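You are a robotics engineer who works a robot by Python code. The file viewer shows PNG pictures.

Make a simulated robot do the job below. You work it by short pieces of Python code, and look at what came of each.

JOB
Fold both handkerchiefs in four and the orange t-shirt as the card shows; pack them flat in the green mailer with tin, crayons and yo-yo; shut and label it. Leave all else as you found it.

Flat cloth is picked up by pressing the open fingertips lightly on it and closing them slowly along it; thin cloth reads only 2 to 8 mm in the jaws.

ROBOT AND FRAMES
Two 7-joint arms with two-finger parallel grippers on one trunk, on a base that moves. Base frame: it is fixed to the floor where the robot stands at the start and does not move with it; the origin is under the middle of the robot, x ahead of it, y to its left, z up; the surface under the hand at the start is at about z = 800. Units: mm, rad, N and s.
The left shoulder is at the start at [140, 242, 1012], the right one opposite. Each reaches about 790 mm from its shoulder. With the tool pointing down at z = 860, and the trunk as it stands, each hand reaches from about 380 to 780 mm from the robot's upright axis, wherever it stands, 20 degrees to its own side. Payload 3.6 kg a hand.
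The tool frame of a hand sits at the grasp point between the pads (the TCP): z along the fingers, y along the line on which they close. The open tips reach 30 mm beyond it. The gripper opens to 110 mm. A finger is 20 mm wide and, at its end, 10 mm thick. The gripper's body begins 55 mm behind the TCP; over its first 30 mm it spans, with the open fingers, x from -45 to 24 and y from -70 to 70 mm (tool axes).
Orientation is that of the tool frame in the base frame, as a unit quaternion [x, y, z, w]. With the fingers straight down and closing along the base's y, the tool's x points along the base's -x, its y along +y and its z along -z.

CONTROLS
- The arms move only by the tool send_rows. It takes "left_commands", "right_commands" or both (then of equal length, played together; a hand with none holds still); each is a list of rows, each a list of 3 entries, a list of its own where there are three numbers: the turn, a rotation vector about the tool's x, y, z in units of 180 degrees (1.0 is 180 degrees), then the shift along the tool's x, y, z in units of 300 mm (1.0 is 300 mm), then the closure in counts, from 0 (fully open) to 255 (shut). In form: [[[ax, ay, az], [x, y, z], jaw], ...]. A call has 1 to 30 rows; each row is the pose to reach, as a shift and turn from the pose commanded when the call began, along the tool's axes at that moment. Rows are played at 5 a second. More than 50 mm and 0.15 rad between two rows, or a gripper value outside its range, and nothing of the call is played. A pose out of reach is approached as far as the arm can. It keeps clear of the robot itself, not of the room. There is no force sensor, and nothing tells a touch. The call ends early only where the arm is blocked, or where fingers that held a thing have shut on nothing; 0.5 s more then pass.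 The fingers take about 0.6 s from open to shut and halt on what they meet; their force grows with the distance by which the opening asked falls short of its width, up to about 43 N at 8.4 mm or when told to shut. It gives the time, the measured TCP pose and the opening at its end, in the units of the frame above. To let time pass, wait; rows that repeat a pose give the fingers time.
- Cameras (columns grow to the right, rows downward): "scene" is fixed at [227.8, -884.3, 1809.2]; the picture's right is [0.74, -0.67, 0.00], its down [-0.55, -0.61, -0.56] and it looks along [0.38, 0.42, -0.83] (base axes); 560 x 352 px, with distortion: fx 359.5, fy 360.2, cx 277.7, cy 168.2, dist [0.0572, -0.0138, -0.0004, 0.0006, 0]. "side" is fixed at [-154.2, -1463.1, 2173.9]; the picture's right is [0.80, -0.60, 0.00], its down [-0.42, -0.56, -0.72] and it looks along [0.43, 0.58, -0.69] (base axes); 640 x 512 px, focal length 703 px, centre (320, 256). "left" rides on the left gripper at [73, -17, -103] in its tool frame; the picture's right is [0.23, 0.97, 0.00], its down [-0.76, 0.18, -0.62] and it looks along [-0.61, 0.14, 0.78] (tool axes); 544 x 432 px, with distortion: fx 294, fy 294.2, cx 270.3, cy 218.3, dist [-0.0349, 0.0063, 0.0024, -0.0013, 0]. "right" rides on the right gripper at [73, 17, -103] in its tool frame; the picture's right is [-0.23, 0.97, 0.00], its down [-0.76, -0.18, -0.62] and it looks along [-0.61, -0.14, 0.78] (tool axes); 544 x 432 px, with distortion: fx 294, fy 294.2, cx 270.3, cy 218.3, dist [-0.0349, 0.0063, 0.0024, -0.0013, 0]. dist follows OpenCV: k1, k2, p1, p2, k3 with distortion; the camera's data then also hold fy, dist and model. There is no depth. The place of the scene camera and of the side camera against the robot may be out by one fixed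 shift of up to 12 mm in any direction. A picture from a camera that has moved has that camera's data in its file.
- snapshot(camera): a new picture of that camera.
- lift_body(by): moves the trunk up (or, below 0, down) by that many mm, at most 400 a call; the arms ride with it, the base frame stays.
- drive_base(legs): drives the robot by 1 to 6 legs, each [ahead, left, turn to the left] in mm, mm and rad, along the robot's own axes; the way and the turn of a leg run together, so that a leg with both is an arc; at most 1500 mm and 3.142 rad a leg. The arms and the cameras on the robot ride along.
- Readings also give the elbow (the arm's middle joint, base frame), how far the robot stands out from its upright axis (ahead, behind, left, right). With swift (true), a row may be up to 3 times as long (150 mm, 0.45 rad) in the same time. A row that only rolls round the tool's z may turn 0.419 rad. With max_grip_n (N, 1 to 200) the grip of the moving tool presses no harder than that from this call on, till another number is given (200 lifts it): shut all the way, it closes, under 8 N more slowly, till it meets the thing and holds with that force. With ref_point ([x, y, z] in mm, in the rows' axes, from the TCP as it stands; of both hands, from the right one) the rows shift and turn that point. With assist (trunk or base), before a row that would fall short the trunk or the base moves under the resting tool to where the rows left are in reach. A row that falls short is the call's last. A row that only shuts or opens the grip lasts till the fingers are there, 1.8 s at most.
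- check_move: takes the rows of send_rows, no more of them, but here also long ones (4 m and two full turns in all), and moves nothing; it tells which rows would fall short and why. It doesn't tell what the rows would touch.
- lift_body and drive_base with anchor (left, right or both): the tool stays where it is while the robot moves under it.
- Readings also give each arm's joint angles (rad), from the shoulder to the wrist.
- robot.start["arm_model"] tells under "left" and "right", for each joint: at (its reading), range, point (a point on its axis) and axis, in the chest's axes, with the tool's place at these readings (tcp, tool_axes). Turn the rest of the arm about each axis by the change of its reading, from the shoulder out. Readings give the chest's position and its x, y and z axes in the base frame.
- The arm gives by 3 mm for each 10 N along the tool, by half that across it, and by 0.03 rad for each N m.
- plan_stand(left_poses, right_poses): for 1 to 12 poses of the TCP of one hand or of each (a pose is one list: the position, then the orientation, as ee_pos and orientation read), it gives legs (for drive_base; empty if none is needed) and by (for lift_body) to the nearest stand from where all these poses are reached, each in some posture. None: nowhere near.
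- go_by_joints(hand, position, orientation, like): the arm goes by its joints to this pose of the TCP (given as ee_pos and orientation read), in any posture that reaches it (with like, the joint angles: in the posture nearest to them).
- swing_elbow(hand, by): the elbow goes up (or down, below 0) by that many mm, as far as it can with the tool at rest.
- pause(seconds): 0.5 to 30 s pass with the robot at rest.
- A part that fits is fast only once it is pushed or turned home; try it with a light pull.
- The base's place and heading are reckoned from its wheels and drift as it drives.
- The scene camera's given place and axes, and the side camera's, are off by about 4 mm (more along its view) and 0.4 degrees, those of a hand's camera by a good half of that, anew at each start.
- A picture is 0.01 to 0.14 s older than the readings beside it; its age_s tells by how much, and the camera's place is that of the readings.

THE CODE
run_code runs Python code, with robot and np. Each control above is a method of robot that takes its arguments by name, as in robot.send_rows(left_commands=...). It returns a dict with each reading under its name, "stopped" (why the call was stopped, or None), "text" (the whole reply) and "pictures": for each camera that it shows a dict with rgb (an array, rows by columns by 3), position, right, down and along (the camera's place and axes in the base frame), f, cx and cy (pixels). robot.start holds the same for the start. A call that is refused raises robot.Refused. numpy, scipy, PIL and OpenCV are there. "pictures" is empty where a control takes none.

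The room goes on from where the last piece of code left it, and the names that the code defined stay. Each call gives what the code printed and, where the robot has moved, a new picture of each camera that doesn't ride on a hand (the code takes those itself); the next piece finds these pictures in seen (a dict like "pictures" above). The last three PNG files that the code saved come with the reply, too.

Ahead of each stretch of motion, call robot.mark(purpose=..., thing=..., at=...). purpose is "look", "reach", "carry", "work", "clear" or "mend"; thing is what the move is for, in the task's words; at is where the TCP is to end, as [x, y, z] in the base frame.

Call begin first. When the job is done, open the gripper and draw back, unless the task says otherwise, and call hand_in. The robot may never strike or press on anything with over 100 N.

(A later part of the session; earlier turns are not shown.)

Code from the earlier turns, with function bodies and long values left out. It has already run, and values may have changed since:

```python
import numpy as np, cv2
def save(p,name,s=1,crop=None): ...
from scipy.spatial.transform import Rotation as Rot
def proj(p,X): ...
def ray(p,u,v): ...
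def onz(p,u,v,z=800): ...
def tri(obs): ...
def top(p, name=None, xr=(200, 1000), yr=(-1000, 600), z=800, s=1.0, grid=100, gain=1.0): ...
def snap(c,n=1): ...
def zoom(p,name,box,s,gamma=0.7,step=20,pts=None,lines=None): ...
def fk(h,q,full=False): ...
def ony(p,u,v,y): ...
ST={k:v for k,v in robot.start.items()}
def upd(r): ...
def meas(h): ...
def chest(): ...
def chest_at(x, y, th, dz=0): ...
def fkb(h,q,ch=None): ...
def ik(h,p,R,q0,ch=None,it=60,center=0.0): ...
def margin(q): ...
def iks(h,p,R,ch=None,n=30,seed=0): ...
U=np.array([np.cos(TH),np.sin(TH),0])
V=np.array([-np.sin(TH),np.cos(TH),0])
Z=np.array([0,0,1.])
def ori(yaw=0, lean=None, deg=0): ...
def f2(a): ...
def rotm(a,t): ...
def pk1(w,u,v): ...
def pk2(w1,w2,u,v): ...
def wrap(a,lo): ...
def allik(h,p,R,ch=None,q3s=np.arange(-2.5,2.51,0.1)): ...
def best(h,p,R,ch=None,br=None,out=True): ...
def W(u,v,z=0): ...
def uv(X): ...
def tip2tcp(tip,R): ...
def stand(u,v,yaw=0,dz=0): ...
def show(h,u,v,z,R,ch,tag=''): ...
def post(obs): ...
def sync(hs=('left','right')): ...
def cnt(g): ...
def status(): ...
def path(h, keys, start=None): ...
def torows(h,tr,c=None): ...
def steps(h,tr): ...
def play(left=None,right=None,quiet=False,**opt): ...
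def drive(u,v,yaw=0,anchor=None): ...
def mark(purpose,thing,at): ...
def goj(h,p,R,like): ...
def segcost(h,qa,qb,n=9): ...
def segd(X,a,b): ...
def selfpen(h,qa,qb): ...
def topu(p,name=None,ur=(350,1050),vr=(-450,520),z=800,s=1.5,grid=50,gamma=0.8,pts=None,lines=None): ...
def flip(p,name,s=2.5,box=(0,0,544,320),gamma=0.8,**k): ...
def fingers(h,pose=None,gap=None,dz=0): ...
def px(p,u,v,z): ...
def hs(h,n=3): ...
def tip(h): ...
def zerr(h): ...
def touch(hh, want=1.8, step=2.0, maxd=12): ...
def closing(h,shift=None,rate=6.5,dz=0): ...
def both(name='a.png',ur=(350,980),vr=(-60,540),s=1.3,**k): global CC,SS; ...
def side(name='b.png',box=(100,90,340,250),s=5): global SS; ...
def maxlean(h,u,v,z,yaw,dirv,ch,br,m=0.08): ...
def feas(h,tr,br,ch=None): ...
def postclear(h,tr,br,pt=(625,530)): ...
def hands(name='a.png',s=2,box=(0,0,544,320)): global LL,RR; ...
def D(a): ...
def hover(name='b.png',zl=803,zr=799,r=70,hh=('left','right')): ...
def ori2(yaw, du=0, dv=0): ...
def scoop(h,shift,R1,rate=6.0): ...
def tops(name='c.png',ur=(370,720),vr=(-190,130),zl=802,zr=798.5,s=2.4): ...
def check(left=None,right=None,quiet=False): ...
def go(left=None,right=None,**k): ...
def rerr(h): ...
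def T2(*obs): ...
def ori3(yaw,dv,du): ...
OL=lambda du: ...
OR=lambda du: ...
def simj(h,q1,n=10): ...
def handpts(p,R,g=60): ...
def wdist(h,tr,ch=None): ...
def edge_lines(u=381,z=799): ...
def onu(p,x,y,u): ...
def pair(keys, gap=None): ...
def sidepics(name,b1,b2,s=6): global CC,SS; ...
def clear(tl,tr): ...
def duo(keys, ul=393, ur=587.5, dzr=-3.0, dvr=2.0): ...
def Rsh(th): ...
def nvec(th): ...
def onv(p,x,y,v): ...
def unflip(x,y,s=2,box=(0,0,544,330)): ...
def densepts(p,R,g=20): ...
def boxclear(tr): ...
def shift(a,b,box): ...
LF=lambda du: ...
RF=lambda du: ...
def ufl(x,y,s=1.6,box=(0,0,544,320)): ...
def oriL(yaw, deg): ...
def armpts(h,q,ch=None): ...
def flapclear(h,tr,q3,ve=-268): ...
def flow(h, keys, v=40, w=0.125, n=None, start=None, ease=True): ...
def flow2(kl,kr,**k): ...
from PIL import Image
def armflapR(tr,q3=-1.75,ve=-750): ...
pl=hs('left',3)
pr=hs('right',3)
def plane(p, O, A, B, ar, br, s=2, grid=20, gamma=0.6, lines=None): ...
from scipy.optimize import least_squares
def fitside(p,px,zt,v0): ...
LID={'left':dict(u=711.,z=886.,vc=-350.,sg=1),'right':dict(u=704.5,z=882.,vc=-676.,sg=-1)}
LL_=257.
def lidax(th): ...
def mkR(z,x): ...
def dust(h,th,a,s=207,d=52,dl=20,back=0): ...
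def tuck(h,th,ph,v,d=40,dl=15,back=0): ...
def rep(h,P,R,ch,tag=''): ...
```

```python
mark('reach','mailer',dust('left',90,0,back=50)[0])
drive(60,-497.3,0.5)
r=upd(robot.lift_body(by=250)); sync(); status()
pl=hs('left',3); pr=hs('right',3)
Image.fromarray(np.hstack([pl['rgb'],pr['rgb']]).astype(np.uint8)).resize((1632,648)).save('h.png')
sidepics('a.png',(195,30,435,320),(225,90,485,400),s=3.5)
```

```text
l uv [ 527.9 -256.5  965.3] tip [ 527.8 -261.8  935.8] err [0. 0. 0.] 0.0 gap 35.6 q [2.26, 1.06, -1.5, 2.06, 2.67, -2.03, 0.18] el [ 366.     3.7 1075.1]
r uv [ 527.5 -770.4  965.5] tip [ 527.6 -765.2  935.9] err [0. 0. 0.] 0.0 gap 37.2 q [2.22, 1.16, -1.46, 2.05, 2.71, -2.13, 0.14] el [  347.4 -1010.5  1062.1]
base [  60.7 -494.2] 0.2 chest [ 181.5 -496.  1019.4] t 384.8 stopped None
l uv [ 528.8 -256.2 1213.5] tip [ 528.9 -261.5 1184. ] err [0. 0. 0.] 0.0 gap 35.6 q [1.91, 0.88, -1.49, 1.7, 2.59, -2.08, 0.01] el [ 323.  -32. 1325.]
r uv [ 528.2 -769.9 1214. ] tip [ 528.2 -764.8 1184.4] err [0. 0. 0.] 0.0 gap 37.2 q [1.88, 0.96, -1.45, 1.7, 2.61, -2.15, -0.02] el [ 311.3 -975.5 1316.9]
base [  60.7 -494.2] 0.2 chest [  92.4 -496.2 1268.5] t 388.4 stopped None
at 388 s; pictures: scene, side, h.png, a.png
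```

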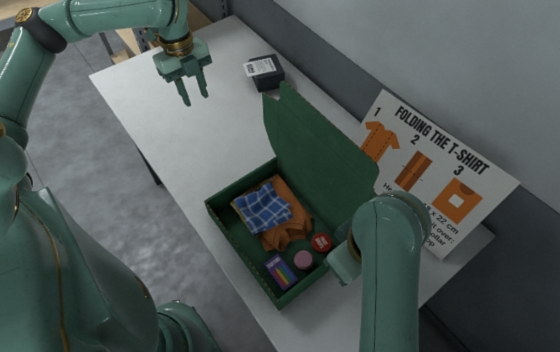

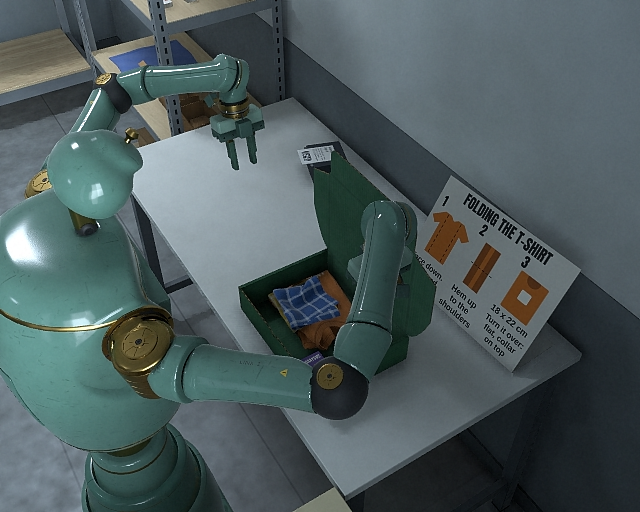

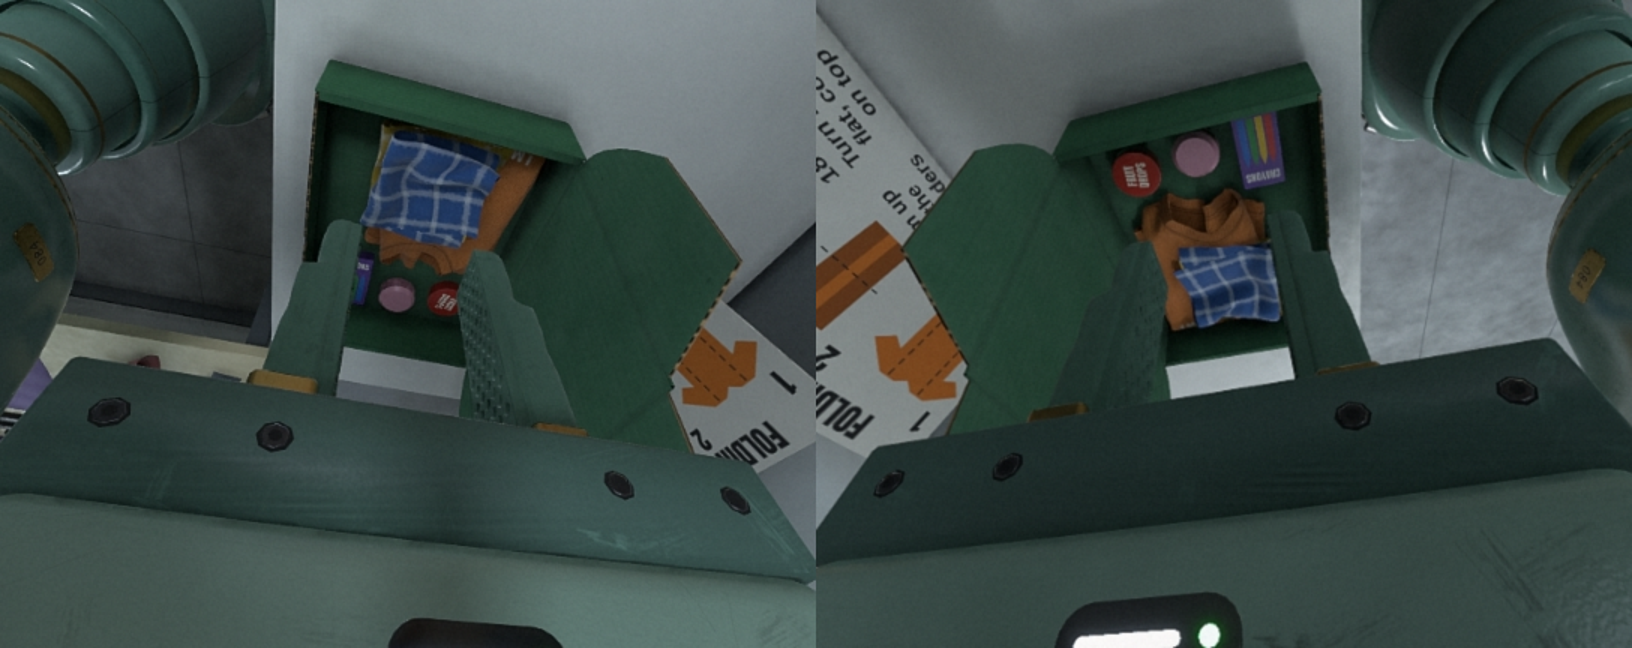

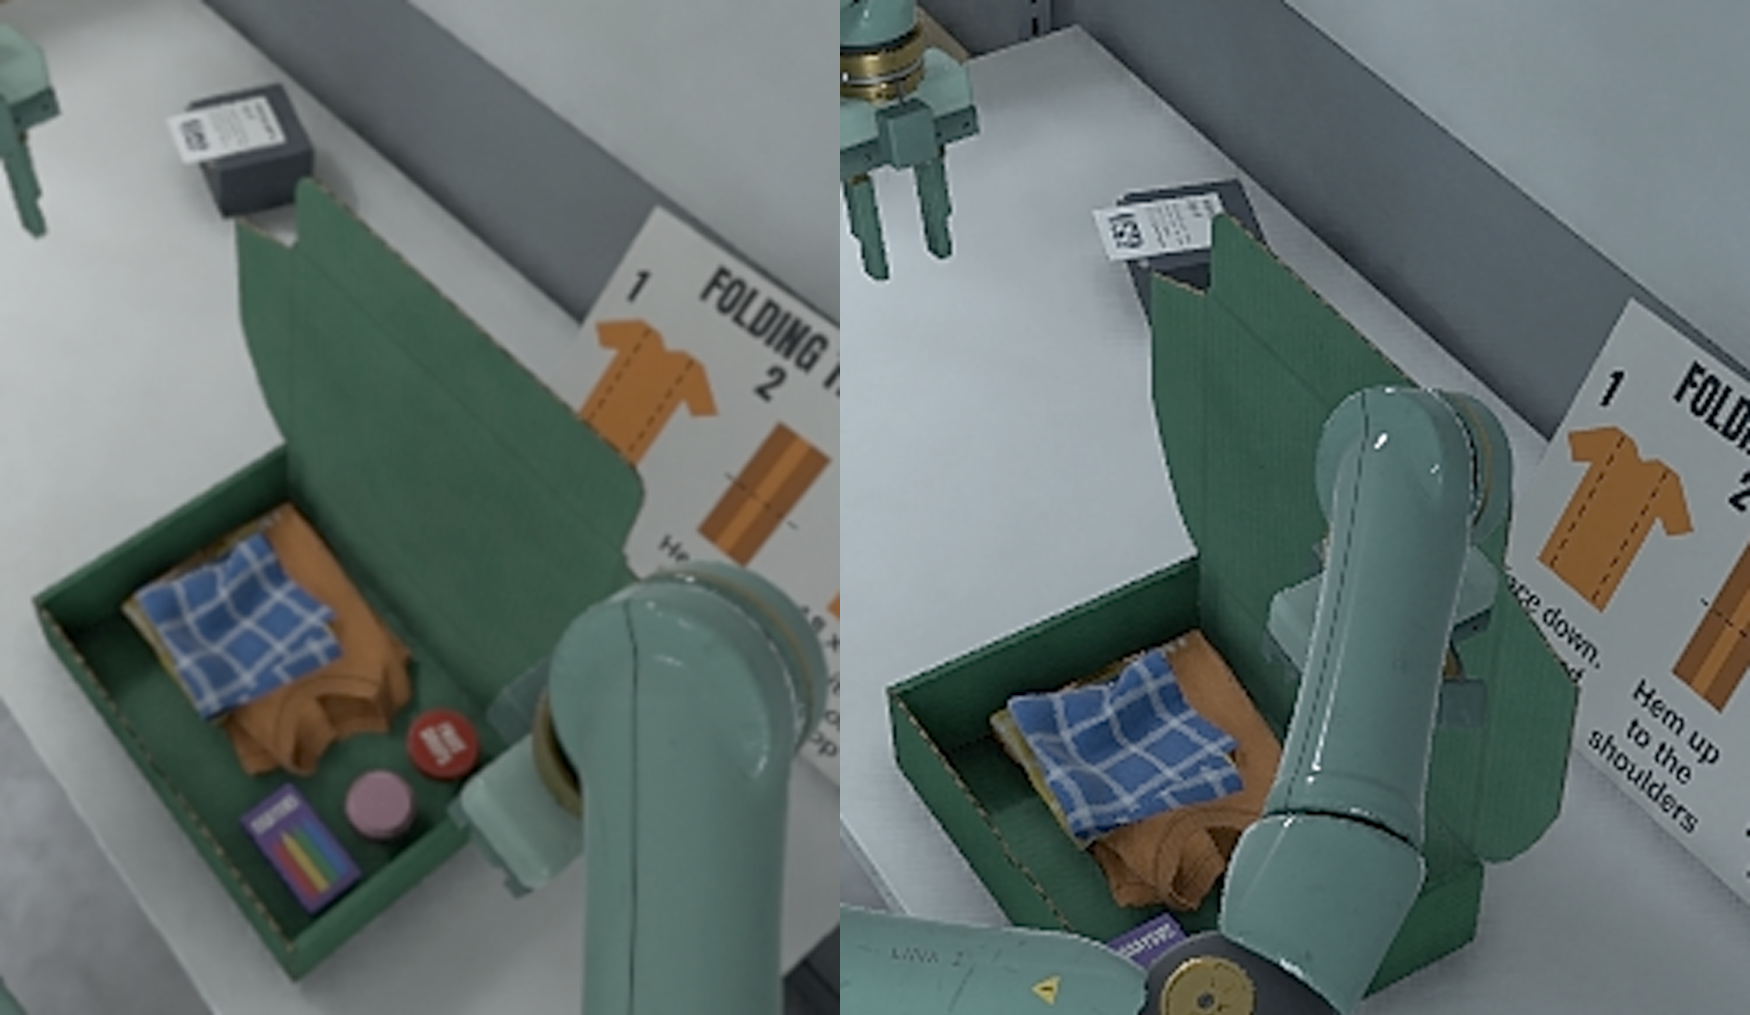

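```python
PL1,PR1=pl,pr
a=zoom(pl,None,(190,20,520,330),2.7,step=20,gamma=0.6); b=zoom(pr,None,(30,20,360,330),2.7,step=20,gamma=0.6)
Image.fromarray(np.hstack([a,b])).save('a.png')
c0,A0_=chest(); print(np.round(A0_,3))
for du,dzz in ((0,0),(60,0),(78,0)):
    ch=(c0+U*du+Z*dzz,A0_); print('---',du,uv(ch[0]))
    rep('left',*dust('left',90,0,back=50),ch,'pre'); rep('right',*dust('right',90,0,back=50),ch,'pre')
    for a in (0,60,120): rep('left',*dust('left',90,a),ch,'dust%d'%a)
    for h,v in (('left',-450),):
        rep(h,*tuck(h,90,0,v,back=55),ch,'pre')
        for ph in (0,60,90,120,135): rep(h,*tuck(h,90,ph,v),ch,'tuck%d'%ph)
    for P,du in (((660,-480,1110),0),((500,-480,1000),-10),((490,-480,925),-20),((500,-480,886),0)): rep('left',W(*P),ori3(-90,10,du),ch,'low')
```

```text
[[ 1.   0.1  0.1]
 [-0.1  1.  -0. ]
 [-0.1 -0.   1. ]]
--- 0 [  92.4 -496.2 1268.5]
l pre [711.0, -281.0, 1140.0] none
r pre [704.0, -745.0, 1136.0] [1.77, 0.27, -1.5, 0.27, 2.57, -2.1, -0.8] el[419.0, -793.0, 1305.0] m0.24
l dust0 [711.0, -298.0, 1093.0] [1.71, 0.18, -1.6, 0.28, 2.58, -1.93, -0.84] el[422.0, -225.0, 1284.0] m0.24
l dust60 [666.0, -324.0, 1093.0] [1.55, 0.59, -1.3, 1.42, 1.88, -1.72, 0.81] el[384.0, -102.0, 1246.0] m0.98
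l dust120 [666.0, -376.0, 1093.0] [1.74, 0.29, -1.6, 1.28, 1.91, -1.9, 2.11] el[416.0, -191.0, 1292.0] m0.69
l pre [711.0, -436.0, 1236.0] none
l tuck0 [711.0, -450.0, 1183.0] none
l tuck60 [676.0, -450.0, 1163.0] [1.93, 0.49, -1.9, 1.86, 0.93, -1.12, 0.41] el[390.0, -131.0, 1336.0] m0.66
l tuck90 [671.0, -450.0, 1143.0] [1.59, 0.5, -1.9, 1.91, 0.1, -1.42, 0.75] el[395.0, -127.0, 1238.0] m0.60
l tuck120 [676.0, -450.0, 1123.0] [1.09, 0.42, -1.6, 1.51, -0.88, -1.35, 0.87] el[361.0, -152.0, 1108.0] m0.82
l tuck135 [683.0, -450.0, 1115.0] [1.05, 0.28, -1.6, 1.13, -1.16, -1.53, 1.19] el[363.0, -195.0, 1090.0] m0.68
l low [660.0, -480.0, 1110.0] [1.77, 0.0, -1.6, 0.7, 2.39, -1.86, -0.29] el[421.0, -281.0, 1303.0] m0.41
l low [500.0, -480.0, 1000.0] [1.79, 0.36, -1.9, 1.88, 1.79, -1.27, 0.32] el[411.0, -170.0, 1299.0] m0.64
l low [490.0, -480.0, 925.0] [1.62, 0.33, -2.0, 1.96, 1.3, -1.25, 0.6] el[413.0, -176.0, 1244.0] m0.56
l low [500.0, -480.0, 886.0] [1.28, 0.34, -1.6, 1.59, 1.7, -1.5, 0.13] el[392.0, -178.0, 1154.0] m0.74
--- 60 [ 152.4 -496.2 1268.5]
l pre [711.0, -281.0, 1140.0] [1.5, 0.49, -0.9, 1.05, 2.31, -2.33, -0.19] el[454.0, -125.0, 1240.0] m0.53
r pre [704.0, -745.0, 1136.0] [1.48, 0.59, -0.9, 1.09, 2.35, -2.34, -0.22] el[444.0, -891.0, 1237.0] m0.51
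l dust0 [711.0, -298.0, 1093.0] [1.4, 0.48, -0.9, 1.1, 2.19, -2.2, -0.26] el[452.0, -128.0, 1211.0] m0.66
l dust60 [666.0, -324.0, 1093.0] [1.83, 0.74, -1.7, 1.74, 1.95, -1.45, 0.9] el[416.0, -64.0, 1306.0] m0.78
l dust120 [666.0, -376.0, 1093.0] [1.9, 0.39, -1.8, 1.6, 2.0, -1.79, 2.29] el[462.0, -162.0, 1333.0] m0.71
l pre [711.0, -436.0, 1236.0] [1.83, 0.08, -1.1, 0.7, 2.4, -2.35, -0.02] el[477.0, -254.0, 1333.0] m0.46
l tuck0 [711.0, -450.0, 1183.0] [1.74, 0.12, -1.2, 0.83, 2.33, -2.16, -0.08] el[481.0, -242.0, 1305.0] m0.52
l tuck60 [676.0, -450.0, 1163.0] [2.14, 0.46, -2.1, 2.1, 0.91, -1.19, 0.72] el[434.0, -136.0, 1389.0] m0.42
l tuck90 [671.0, -450.0, 1143.0] [1.73, 0.47, -2.1, 2.13, 0.25, -1.73, 0.99] el[460.0, -135.0, 1275.0] m0.39
l tuck120 [676.0, -450.0, 1123.0] [1.09, 0.49, -1.7, 1.75, -0.78, -1.53, 0.8] el[412.0, -131.0, 1110.0] m0.77
l tuck135 [683.0, -450.0, 1115.0] [0.98, 0.39, -1.6, 1.43, -1.15, -1.57, 1.02] el[403.0, -161.0, 1078.0] m0.79
l low [660.0, -480.0, 1110.0] [1.68, 0.2, -1.4, 1.2, 2.25, -1.95, 0.07] el[482.0, -219.0, 1279.0] m0.60
l low [500.0, -480.0, 1000.0] [2.0, 0.28, -2.1, 2.09, 1.7, -1.06, 0.53] el[464.0, -190.0, 1356.0] m0.42
l low [490.0, -480.0, 925.0] [1.68, 0.28, -2.1, 2.15, 1.22, -1.31, 0.88] el[477.0, -191.0, 1260.0] m0.37
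l low [500.0, -480.0, 886.0] [1.39, 0.37, -1.8, 1.83, 1.63, -1.36, 0.33] el[459.0, -166.0, 1181.0] m0.69
--- 78 [ 170.4 -496.2 1268.5]
l pre [711.0, -281.0, 1140.0] [1.47, 0.55, -0.9, 1.18, 2.35, -2.33, -0.12] el[463.0, -108.0, 1232.0] m0.51
r pre [704.0, -745.0, 1136.0] [1.45, 0.65, -0.9, 1.22, 2.39, -2.33, -0.16] el[452.0, -907.0, 1231.0] m0.47
l dust0 [711.0, -298.0, 1093.0] [1.37, 0.54, -0.9, 1.23, 2.22, -2.2, -0.19] el[461.0, -113.0, 1205.0] m0.64
l dust60 [666.0, -324.0, 1093.0] [1.91, 0.77, -1.8, 1.82, 1.95, -1.39, 0.93] el[426.0, -57.0, 1322.0] m0.69
l dust120 [666.0, -376.0, 1093.0] [1.99, 0.39, -1.9, 1.68, 2.03, -1.7, 2.31] el[474.0, -160.0, 1355.0] m0.67
l pre [711.0, -436.0, 1236.0] [1.8, 0.15, -1.1, 0.89, 2.45, -2.37, 0.1] el[496.0, -231.0, 1324.0] m0.41
l tuck0 [711.0, -450.0, 1183.0] [1.68, 0.17, -1.1, 0.99, 2.31, -2.24, 0.06] el[500.0, -227.0, 1288.0] m0.55
l tuck60 [676.0, -450.0, 1163.0] [2.25, 0.41, -2.2, 2.16, 0.9, -1.17, 0.86] el[442.0, -149.0, 1417.0] m0.35
l tuck90 [671.0, -450.0, 1143.0] [1.81, 0.41, -2.2, 2.19, 0.34, -1.85, 1.13] el[482.0, -149.0, 1297.0] m0.33
l tuck120 [676.0, -450.0, 1123.0] [1.15, 0.5, -1.8, 1.81, -0.69, -1.65, 0.84] el[436.0, -129.0, 1122.0] m0.71
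l tuck135 [683.0, -450.0, 1115.0] [0.95, 0.42, -1.6, 1.5, -1.15, -1.58, 0.98] el[414.0, -153.0, 1074.0] m0.82
l low [660.0, -480.0, 1110.0] [1.61, 0.23, -1.3, 1.31, 2.23, -2.04, 0.19] el[499.0, -211.0, 1261.0] m0.63
l low [500.0, -480.0, 1000.0] [2.11, 0.21, -2.2, 2.15, 1.66, -0.91, 0.59] el[474.0, -211.0, 1388.0] m0.36
l low [490.0, -480.0, 925.0] [1.77, 0.2, -2.2, 2.2, 1.18, -1.24, 1.01] el[499.0, -214.0, 1287.0] m0.32
l low [500.0, -480.0, 886.0] [1.46, 0.36, -1.9, 1.89, 1.61, -1.28, 0.4] el[482.0, -169.0, 1199.0] m0.62
at 388 s; pictures: a.png
```

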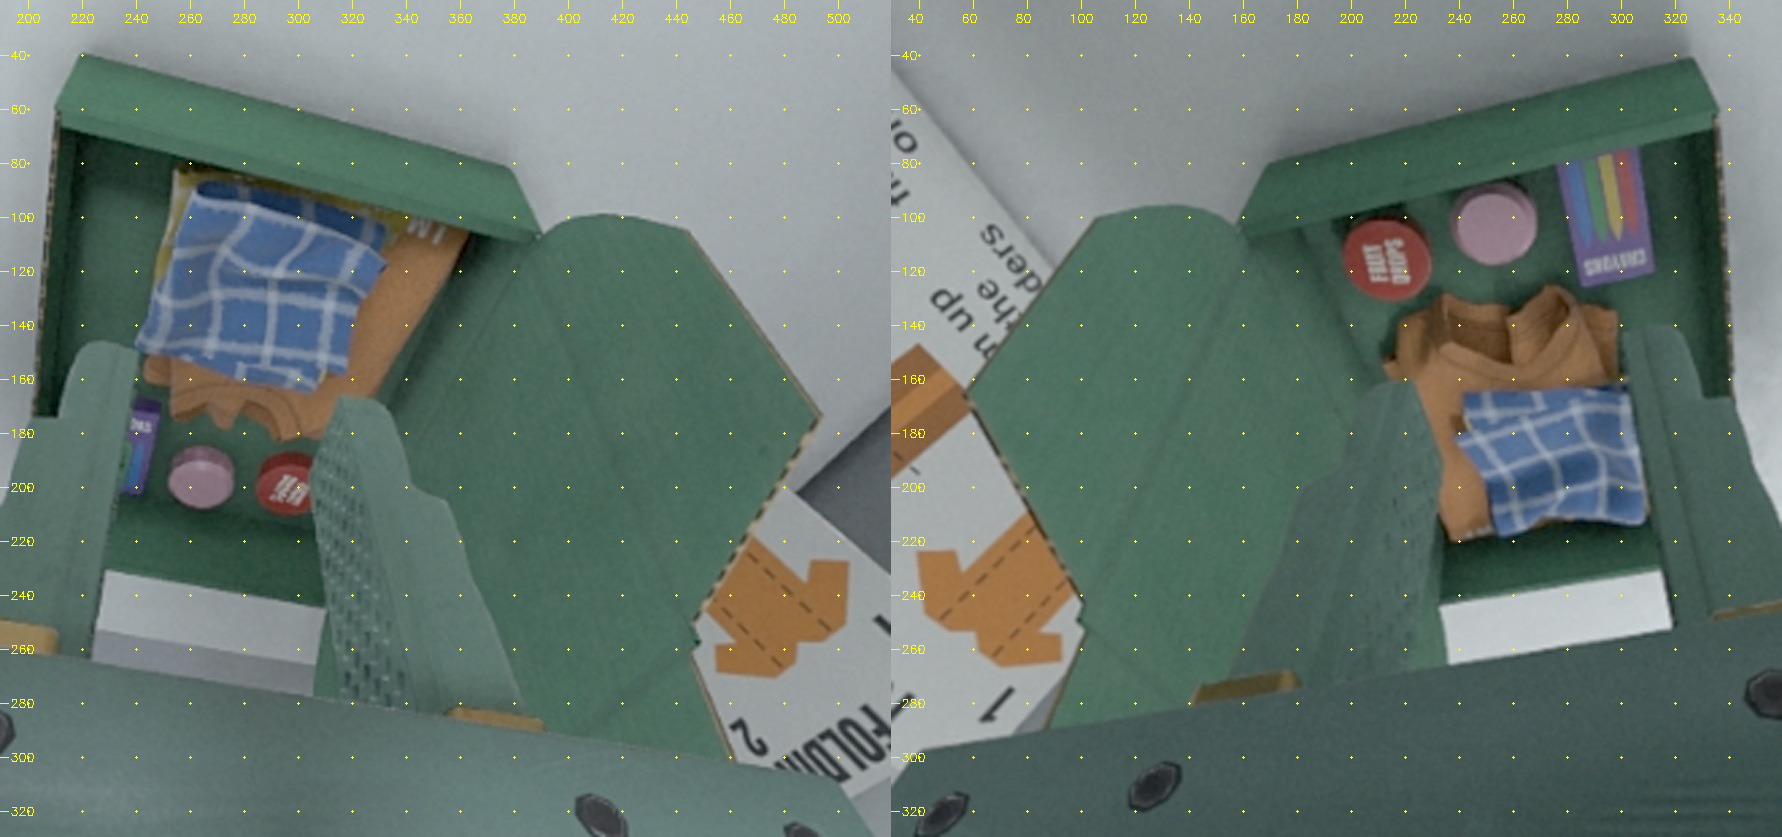

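```python
mark('reach','mailer',dust('left',90,0,back=50)[0])
drive(124,-496,0.2)
pl=hs('left',4); pr=hs('right',4); PL2,PR2=pl,pr
a=zoom(pl,None,(150,20,480,330),2.7,step=20,gamma=0.6); b=zoom(pr,None,(70,20,400,330),2.7,step=20,gamma=0.6)
Image.fromarray(np.hstack([a,b])).save('a.png')
```

```text
l uv [ 593.  -259.9 1214.8] tip [ 593.  -265.2 1185.3] err [0. 0. 0.] 0.0 gap 35.6 q [1.91, 0.87, -1.49, 1.7, 2.6, -2.08, 0.01] el [ 388.4  -35.3 1325.9]
r uv [ 592.4 -773.3 1214.9] tip [ 592.3 -768.1 1185.4] err [0. 0. 0.] 0.0 gap 37.2 q [1.88, 0.96, -1.45, 1.69, 2.62, -2.15, -0.02] el [ 375.5 -978.  1317.1]
base [ 123.6 -501.1] 0.3 chest [ 156.6 -499.1 1268.6] t 390.4 stopped None
at 390 s; pictures: scene, side, a.png
```

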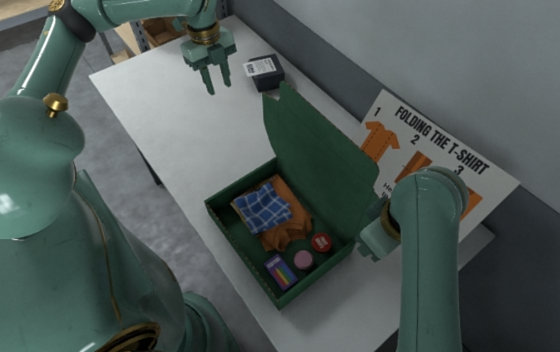

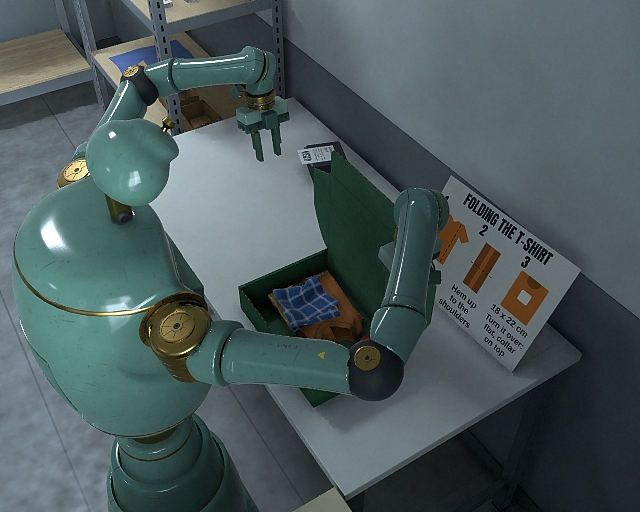

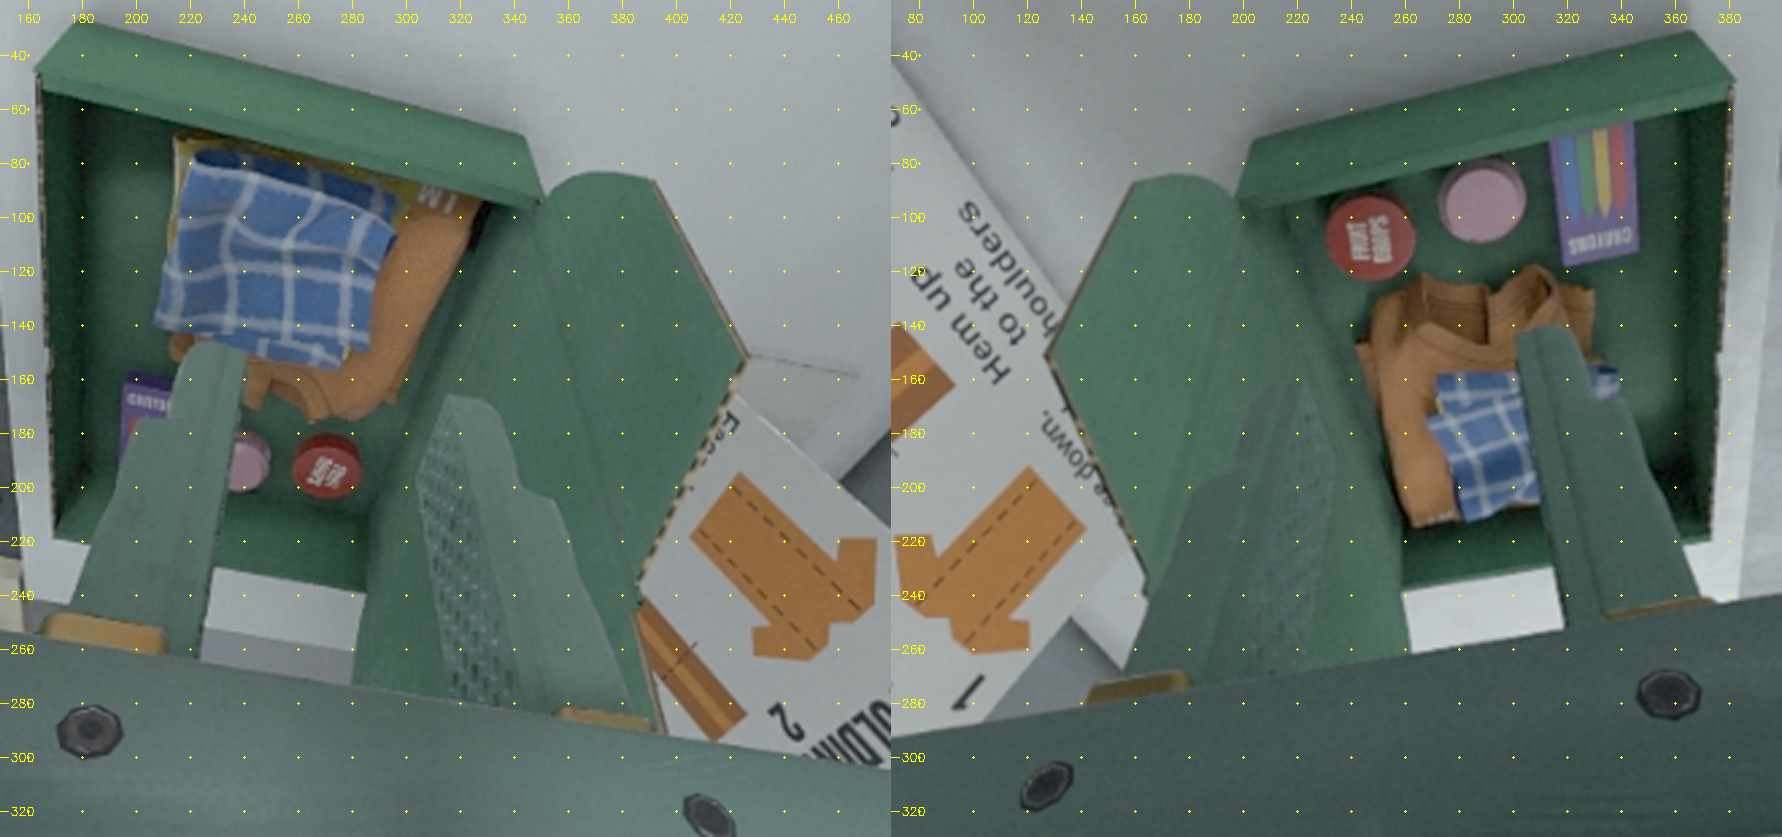

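```python
print('L corner',T2((PL1,494,173),(PL2,427,151)),'L knee',T2((PL1,444.5,105),(PL2,392,86)),'L root',T2((PL1,446,251),(PL2,385.5,235)))
print('R corner',T2((PR1,57,164),(PR2,126.5,151.5)),'R knee',T2((PR1,105.5,100),(PR2,159.5,87)),'R root',T2((PR1,100.5,243),(PR2,164,233)))
def fit2(p,px,H=85.3,L=267):
    def res(x):
        u0,v0,yaw,zt=x; d=np.array([np.cos(yaw),np.sin(yaw)])*L
        P=[W(u0,v0,zt+1),W(u0+d[0],v0+d[1],zt+1),W(u0,v0,zt+H),W(u0+d[0],v0+d[1],zt+H)]
        return (proj(p,np.array(P))-np.array(px)).ravel()
    r=least_squares(res,[445,-500,0,800]); return r.x.round(3),r.fun.round(1)
print(fit2(PL2,[(178.5,26.5),(344,70),(162,45.5),(351,90)]))
print(fit2(PR2,[(366,30.5),(204,71),(382,49),(197,92)]))
```

```text
L corner ([711.9467064049012, -272.4585085747003, 1111.565556463415], [0.1, 0.1]) L knee ([712.6440841439935, -272.72553975797047, 998.4293823182226], [0.1, 0.1]) L root ([710.62482153352, -345.12463689562094, 1138.588977862178], [0.6, 0.6])
R corner ([712.0593300646865, -749.7171129394427, 1099.3370566042538], [0.7, 0.7]) R knee ([706.4102754527592, -752.263290172331, 990.4414999300868], [0.0, 0.0]) R root ([709.2347112809385, -678.3850337152323, 1130.6453042591222], [0.2, 0.2])
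(array([ 447. , -336.3,    0. ,  795.6]), array([-0.1, -0. , -0.4, -1.7,  0.3,  0. ,  0.2,  1.5]))
(array([ 438.7, -687.7,   -0. ,  790.3]), array([-0.3, -0.2, -0.2, -1. ,  0.1,  0.2,  0.3,  0.8]))
at 390 s; pictures: none, as the robot has not moved
```

```python
LID={'left':dict(u=712.,z=884.,vc=-350.,sg=1),'right':dict(u=707.,z=877.,vc=-675.,sg=-1)}
PA={h:dust(h,90,0,back=52) for h in LID}
T=flow2([(PA['left'][0]+Z*22-U*45,None,34),(*PA['left'],30)],[(PA['right'][0]+Z*22-U*45,None,34),(*PA['right'],30)],v=36)
print([uv(p+30*R.as_matrix()[:,2]).round().tolist() for p,R,g in T['left']])
mark('reach','mailer',T['left'][-1][0])
go(**T)
pl=hs('left',4); pr=hs('right',4); PL3,PR3=pl,pr
a=zoom(pl,None,(130,20,420,330),3,step=20,gamma=0.6); b=zoom(pr,None,(130,20,420,330),3,step=20,gamma=0.6)
Image.fromarray(np.hstack([a,b])).save('a.png')
```

```text
[[610.0, -270.0, 1181.0], [641.0, -278.0, 1172.0], [670.0, -280.0, 1161.0], [699.0, -280.0, 1147.0], [712.0, -280.0, 1140.0]]
l uv [ 712.1 -270.  1167.3] tip [ 712.1 -280.2 1139.1] err [ 0.1 -0.  -0.8] 0.006 gap 29.8 q [1.7, 0.6, -1.36, 1.08, 2.46, -1.99, -0.4] el [ 447.7 -103.6 1284.9]
r uv [ 707.4 -754.5 1160.6] tip [ 707.3 -744.4 1132.4] err [ 0.4  0.5 -0.5] 0.006 gap 31.3 q [1.66, 0.67, -1.32, 1.11, 2.45, -2.02, -0.41] el [ 440.1 -911.2 1277. ]
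base [ 123.6 -501.1] 0.3 chest [ 156.8 -498.9 1268.7] t 392.0 stopped None
at 392 s; pictures: scene, side, a.png
```

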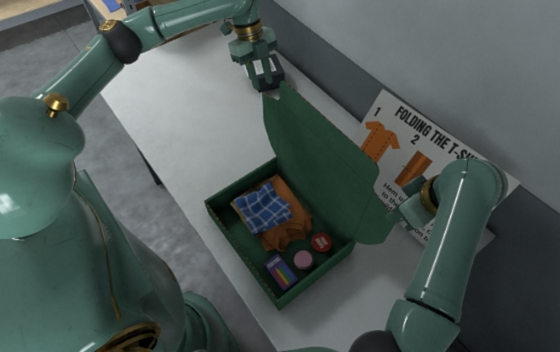

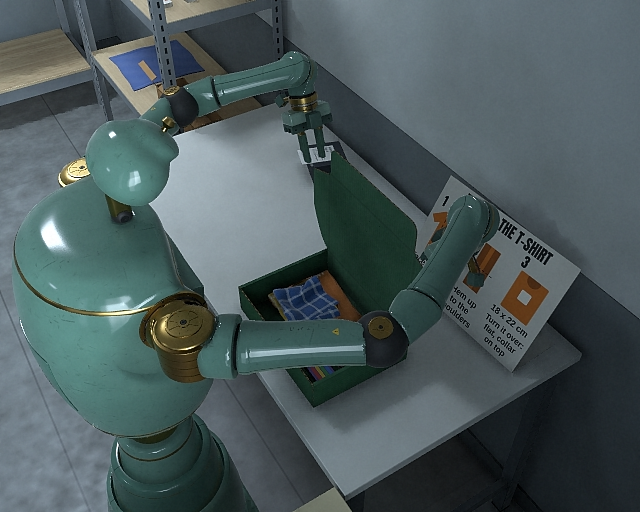

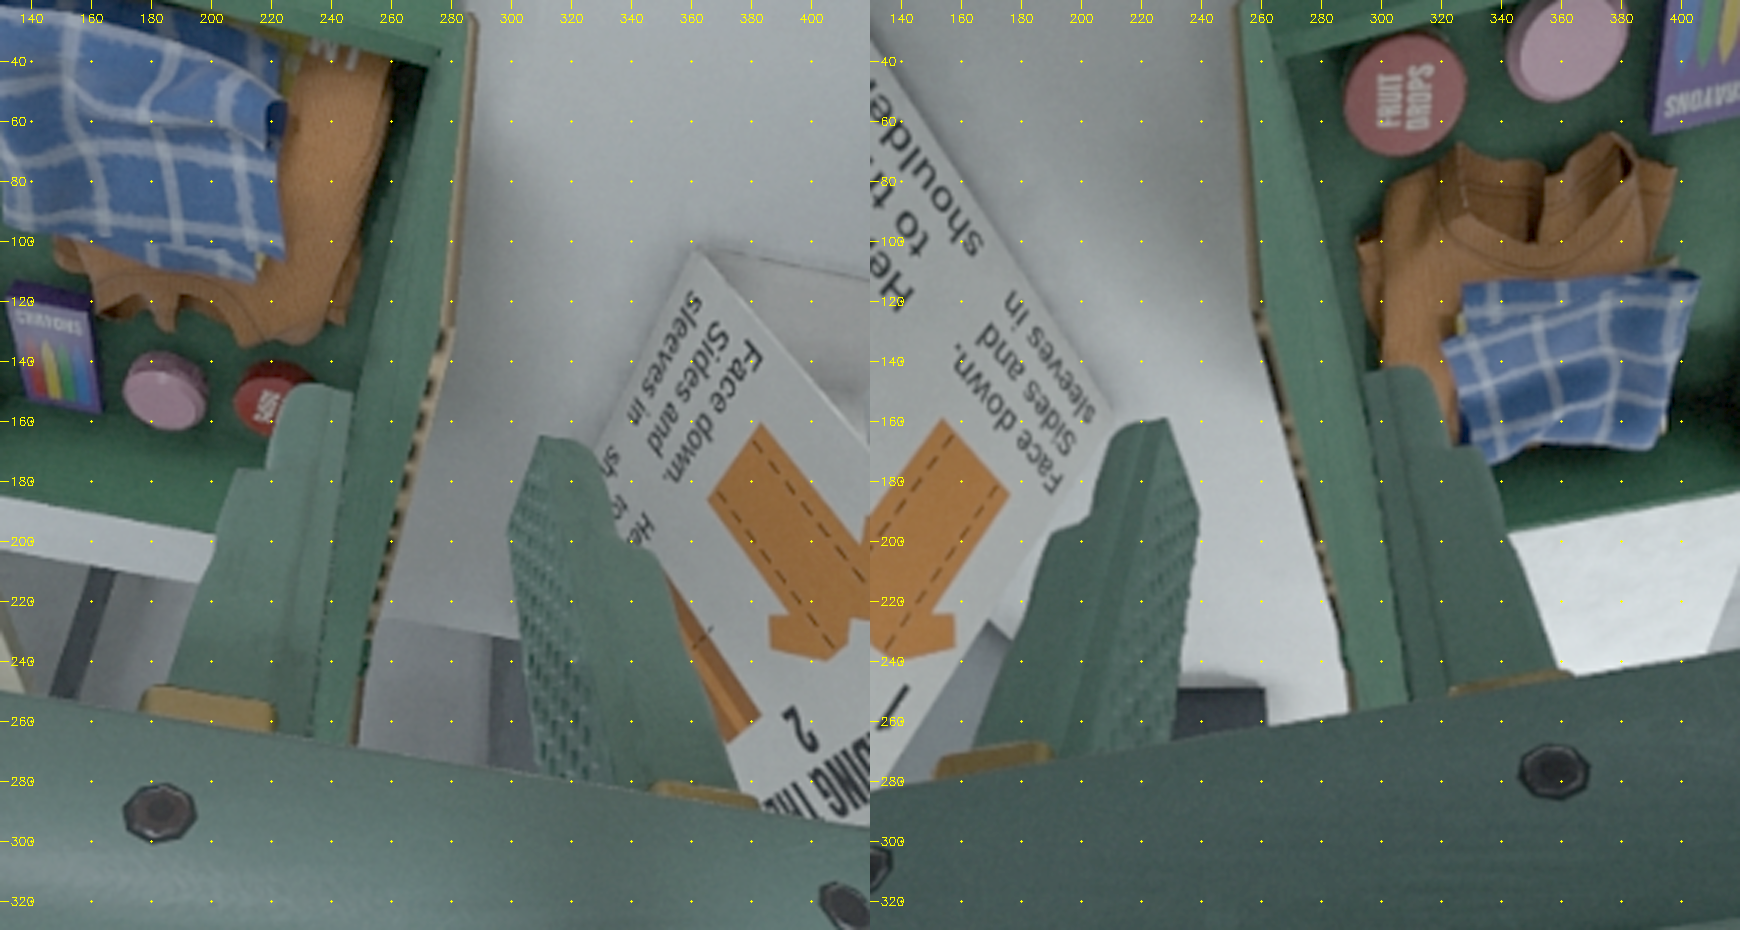

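```python
print('L corner',T2((PL3,279.5,129),(PL2,426.5,151)),'L knee',T2((PL3,287.5,25),(PL2,392,86)),'L root',T2((PL3,252,231),(PL2,385.5,235)))
print('R corner',T2((PR3,258.5,124),(PR2,127,151.5)),'R knee',T2((PR3,252,24),(PR2,159.5,87)),'R root',T2((PR3,285.5,229),(PR2,164,233)))
# fingertip centre as seen by the camera vs. model
for h,p,pp in (('left',PL3,[(247,150),(310,165)]),('right',PR3,[(229,159),(294.5,143.5)])):
    P,R=meas(h); out=[]
    for q in pp:
        d=R.inv().apply(ray(p,*q)); c=R.inv().apply(p['position']-P); out.append((c+d*(30-c[2])/d[2]).round(1))
    print(h,out,ST[h+'_finger_gap'])
```

```text
L corner ([710.8062806189794, -272.0967412063574, 1113.230158965919], [0.6, 0.6]) L knee ([709.9410898156239, -270.3101307367768, 1003.8720165021736], [0.5, 0.5]) L root ([710.2992300110753, -344.28309380165314, 1138.359761778498], [0.2, 0.2])
R corner ([708.6094998728184, -751.5807949034746, 1104.3264376408617], [0.0, 0.0]) R knee ([706.7435045212445, -751.7933751086597, 989.9379791638922], [0.3, 0.3]) R root ([709.6972103710715, -677.6121666659822, 1130.0420347449574], [0.1, 0.1])
left [array([ 10.3, -16.5,  30. ]), array([ 9.5, 15.7, 30. ])] 29.8
right [array([ 10.9, -17.3,  30. ]), array([11.6, 16.1, 30. ])] 31.3
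at 392 s; pictures: none, as the robot has not moved
```

```python
LID={'left':dict(u=710.5,z=886.,vc=-348.,sg=1),'right':dict(u=708.5,z=877.,vc=-675.,sg=-1)}
T=flow2([(*dust('left',90,0),18)],[(*dust('right',90,0),18)],v=26)
mark('reach','mailer',T['left'][-1][0])
go(**T,quiet=True)
go(**{h:path(h,[(None,None,0,1)]) for h in LID},max_grip_n=14)
pl=hs('left',3); pr=hs('right',3)
Image.fromarray(np.hstack([pl['rgb'],pr['rgb']]).astype(np.uint8)).resize((1632,648)).save('h.png')
```

```text
l uv [ 710.9 -286.2 1121.3] tip [ 710.8 -296.4 1093.1] err [ 0.4 -0.5  0.1] 0.004 gap 2.5 q [1.6, 0.6, -1.35, 1.13, 2.35, -1.88, -0.43] el [ 448.8 -105.3 1259. ]
r uv [ 708.6 -737.  1112.4] tip [ 708.6 -726.7 1084.2] err [0.1 0.2 0.2] 0.005 gap 2.5 q [1.56, 0.65, -1.3, 1.15, 2.34, -1.9, -0.46] el [ 441.8 -906.8 1249.9]
base [ 123.6 -501.1] 0.3 chest [ 157.  -499.1 1268.6] t 394.4 stopped None
at 395 s; pictures: scene, side, h.png
```

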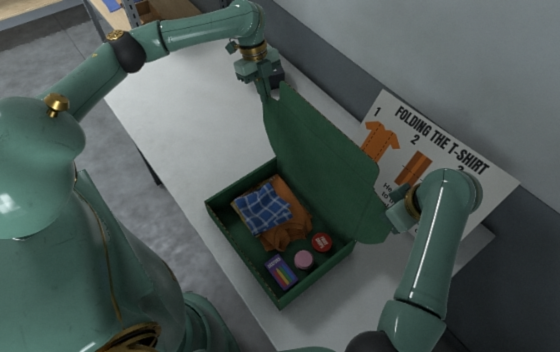

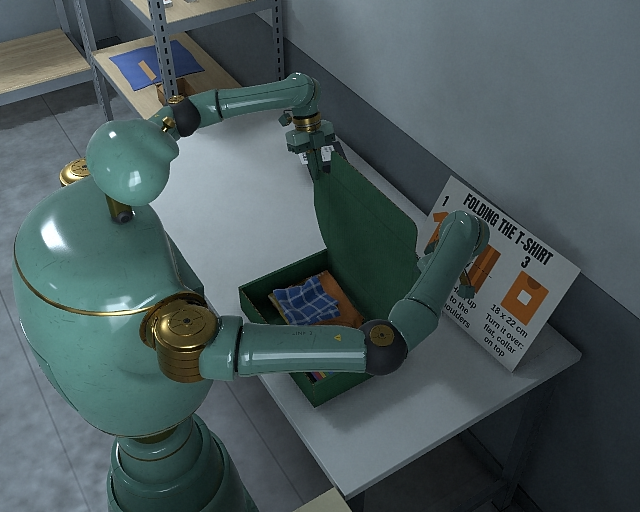

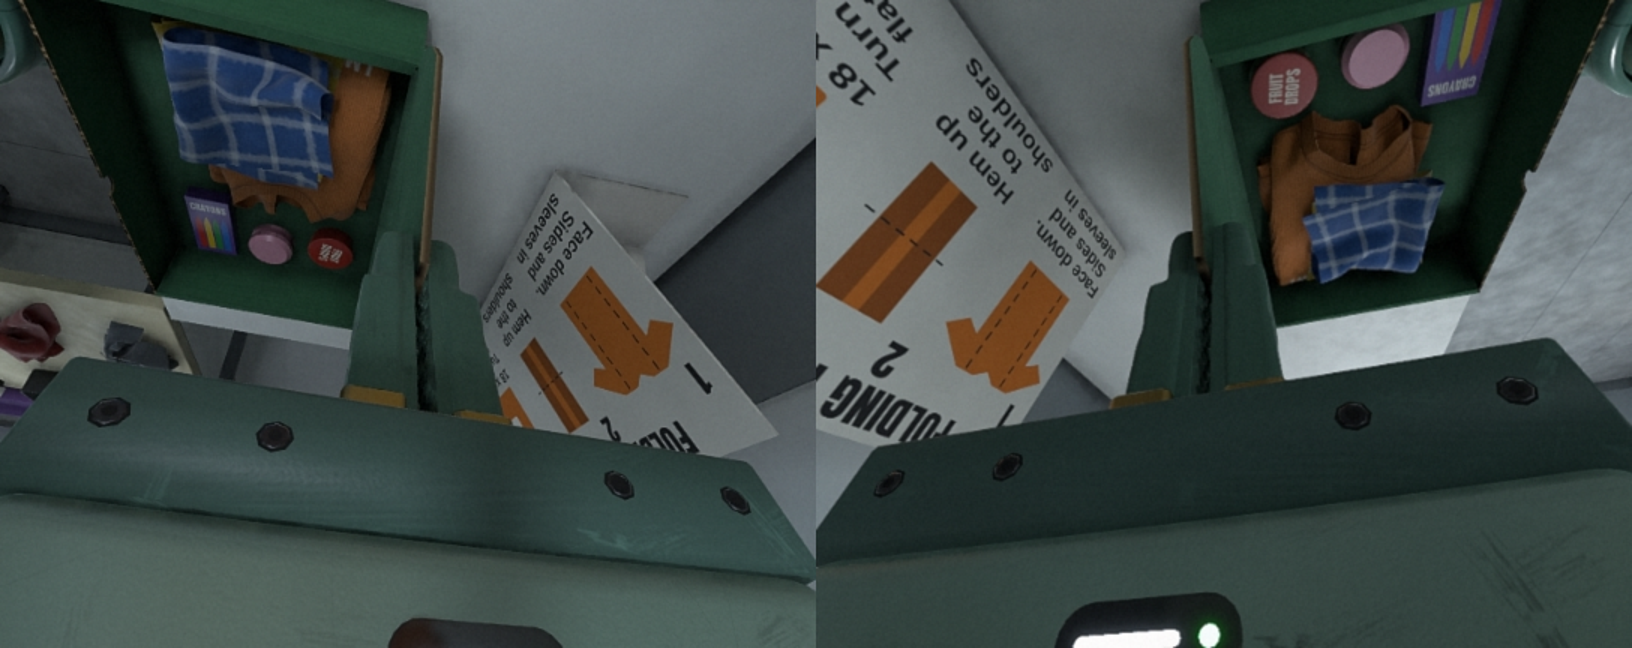

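```python
def arc(f,h,vals,g=0.): 
    out=[]
    for x in vals:
        P,R=f(x); out.append((tip2tcp(P,R),R,g))
    return out
A=[3.5,10,17.5,25,32.5,40,47.5,55,62.5,70,77.5,85,92,98.5,103,105]
T={h:arc(lambda a:dust(h,90,a),h,A) for h in LID}
print(min(clear(T['left'],T['right'])))
mark('work','mailer',T['left'][-1][0])
go(**T)
pl=hs('left',3); pr=hs('right',3)
Image.fromarray(np.hstack([pl['rgb'],pr['rgb']]).astype(np.uint8)).resize((1632,648)).save('h.png')
sidepics('a.png',(195,30,435,320),(225,90,485,400),s=3.5)
```

```text
123
l uv [ 650.2 -362.9 1121. ] tip [ 660.1 -360.4 1092.8] err [-0.2  1.2 -0.2] 0.005 gap 2.5 q [1.91, 0.52, -1.8, 1.75, 1.93, -1.68, 2.01] el [ 451.6 -125.1 1332. ]
r uv [ 648.9 -660.1 1111.2] tip [ 658.7 -662.7 1083. ] err [ 0.5 -1.2 -1. ] 0.008 gap 2.8 q [1.83, 0.61, -1.73, 1.79, 1.89, -1.74, 2.0] el [ 445.7 -895.6 1310.9]
base [ 123.6 -501. ] 0.3 chest [ 157.1 -499.2 1267.8] t 398.4 stopped None
at 399 s; pictures: scene, side, h.png, a.png
```

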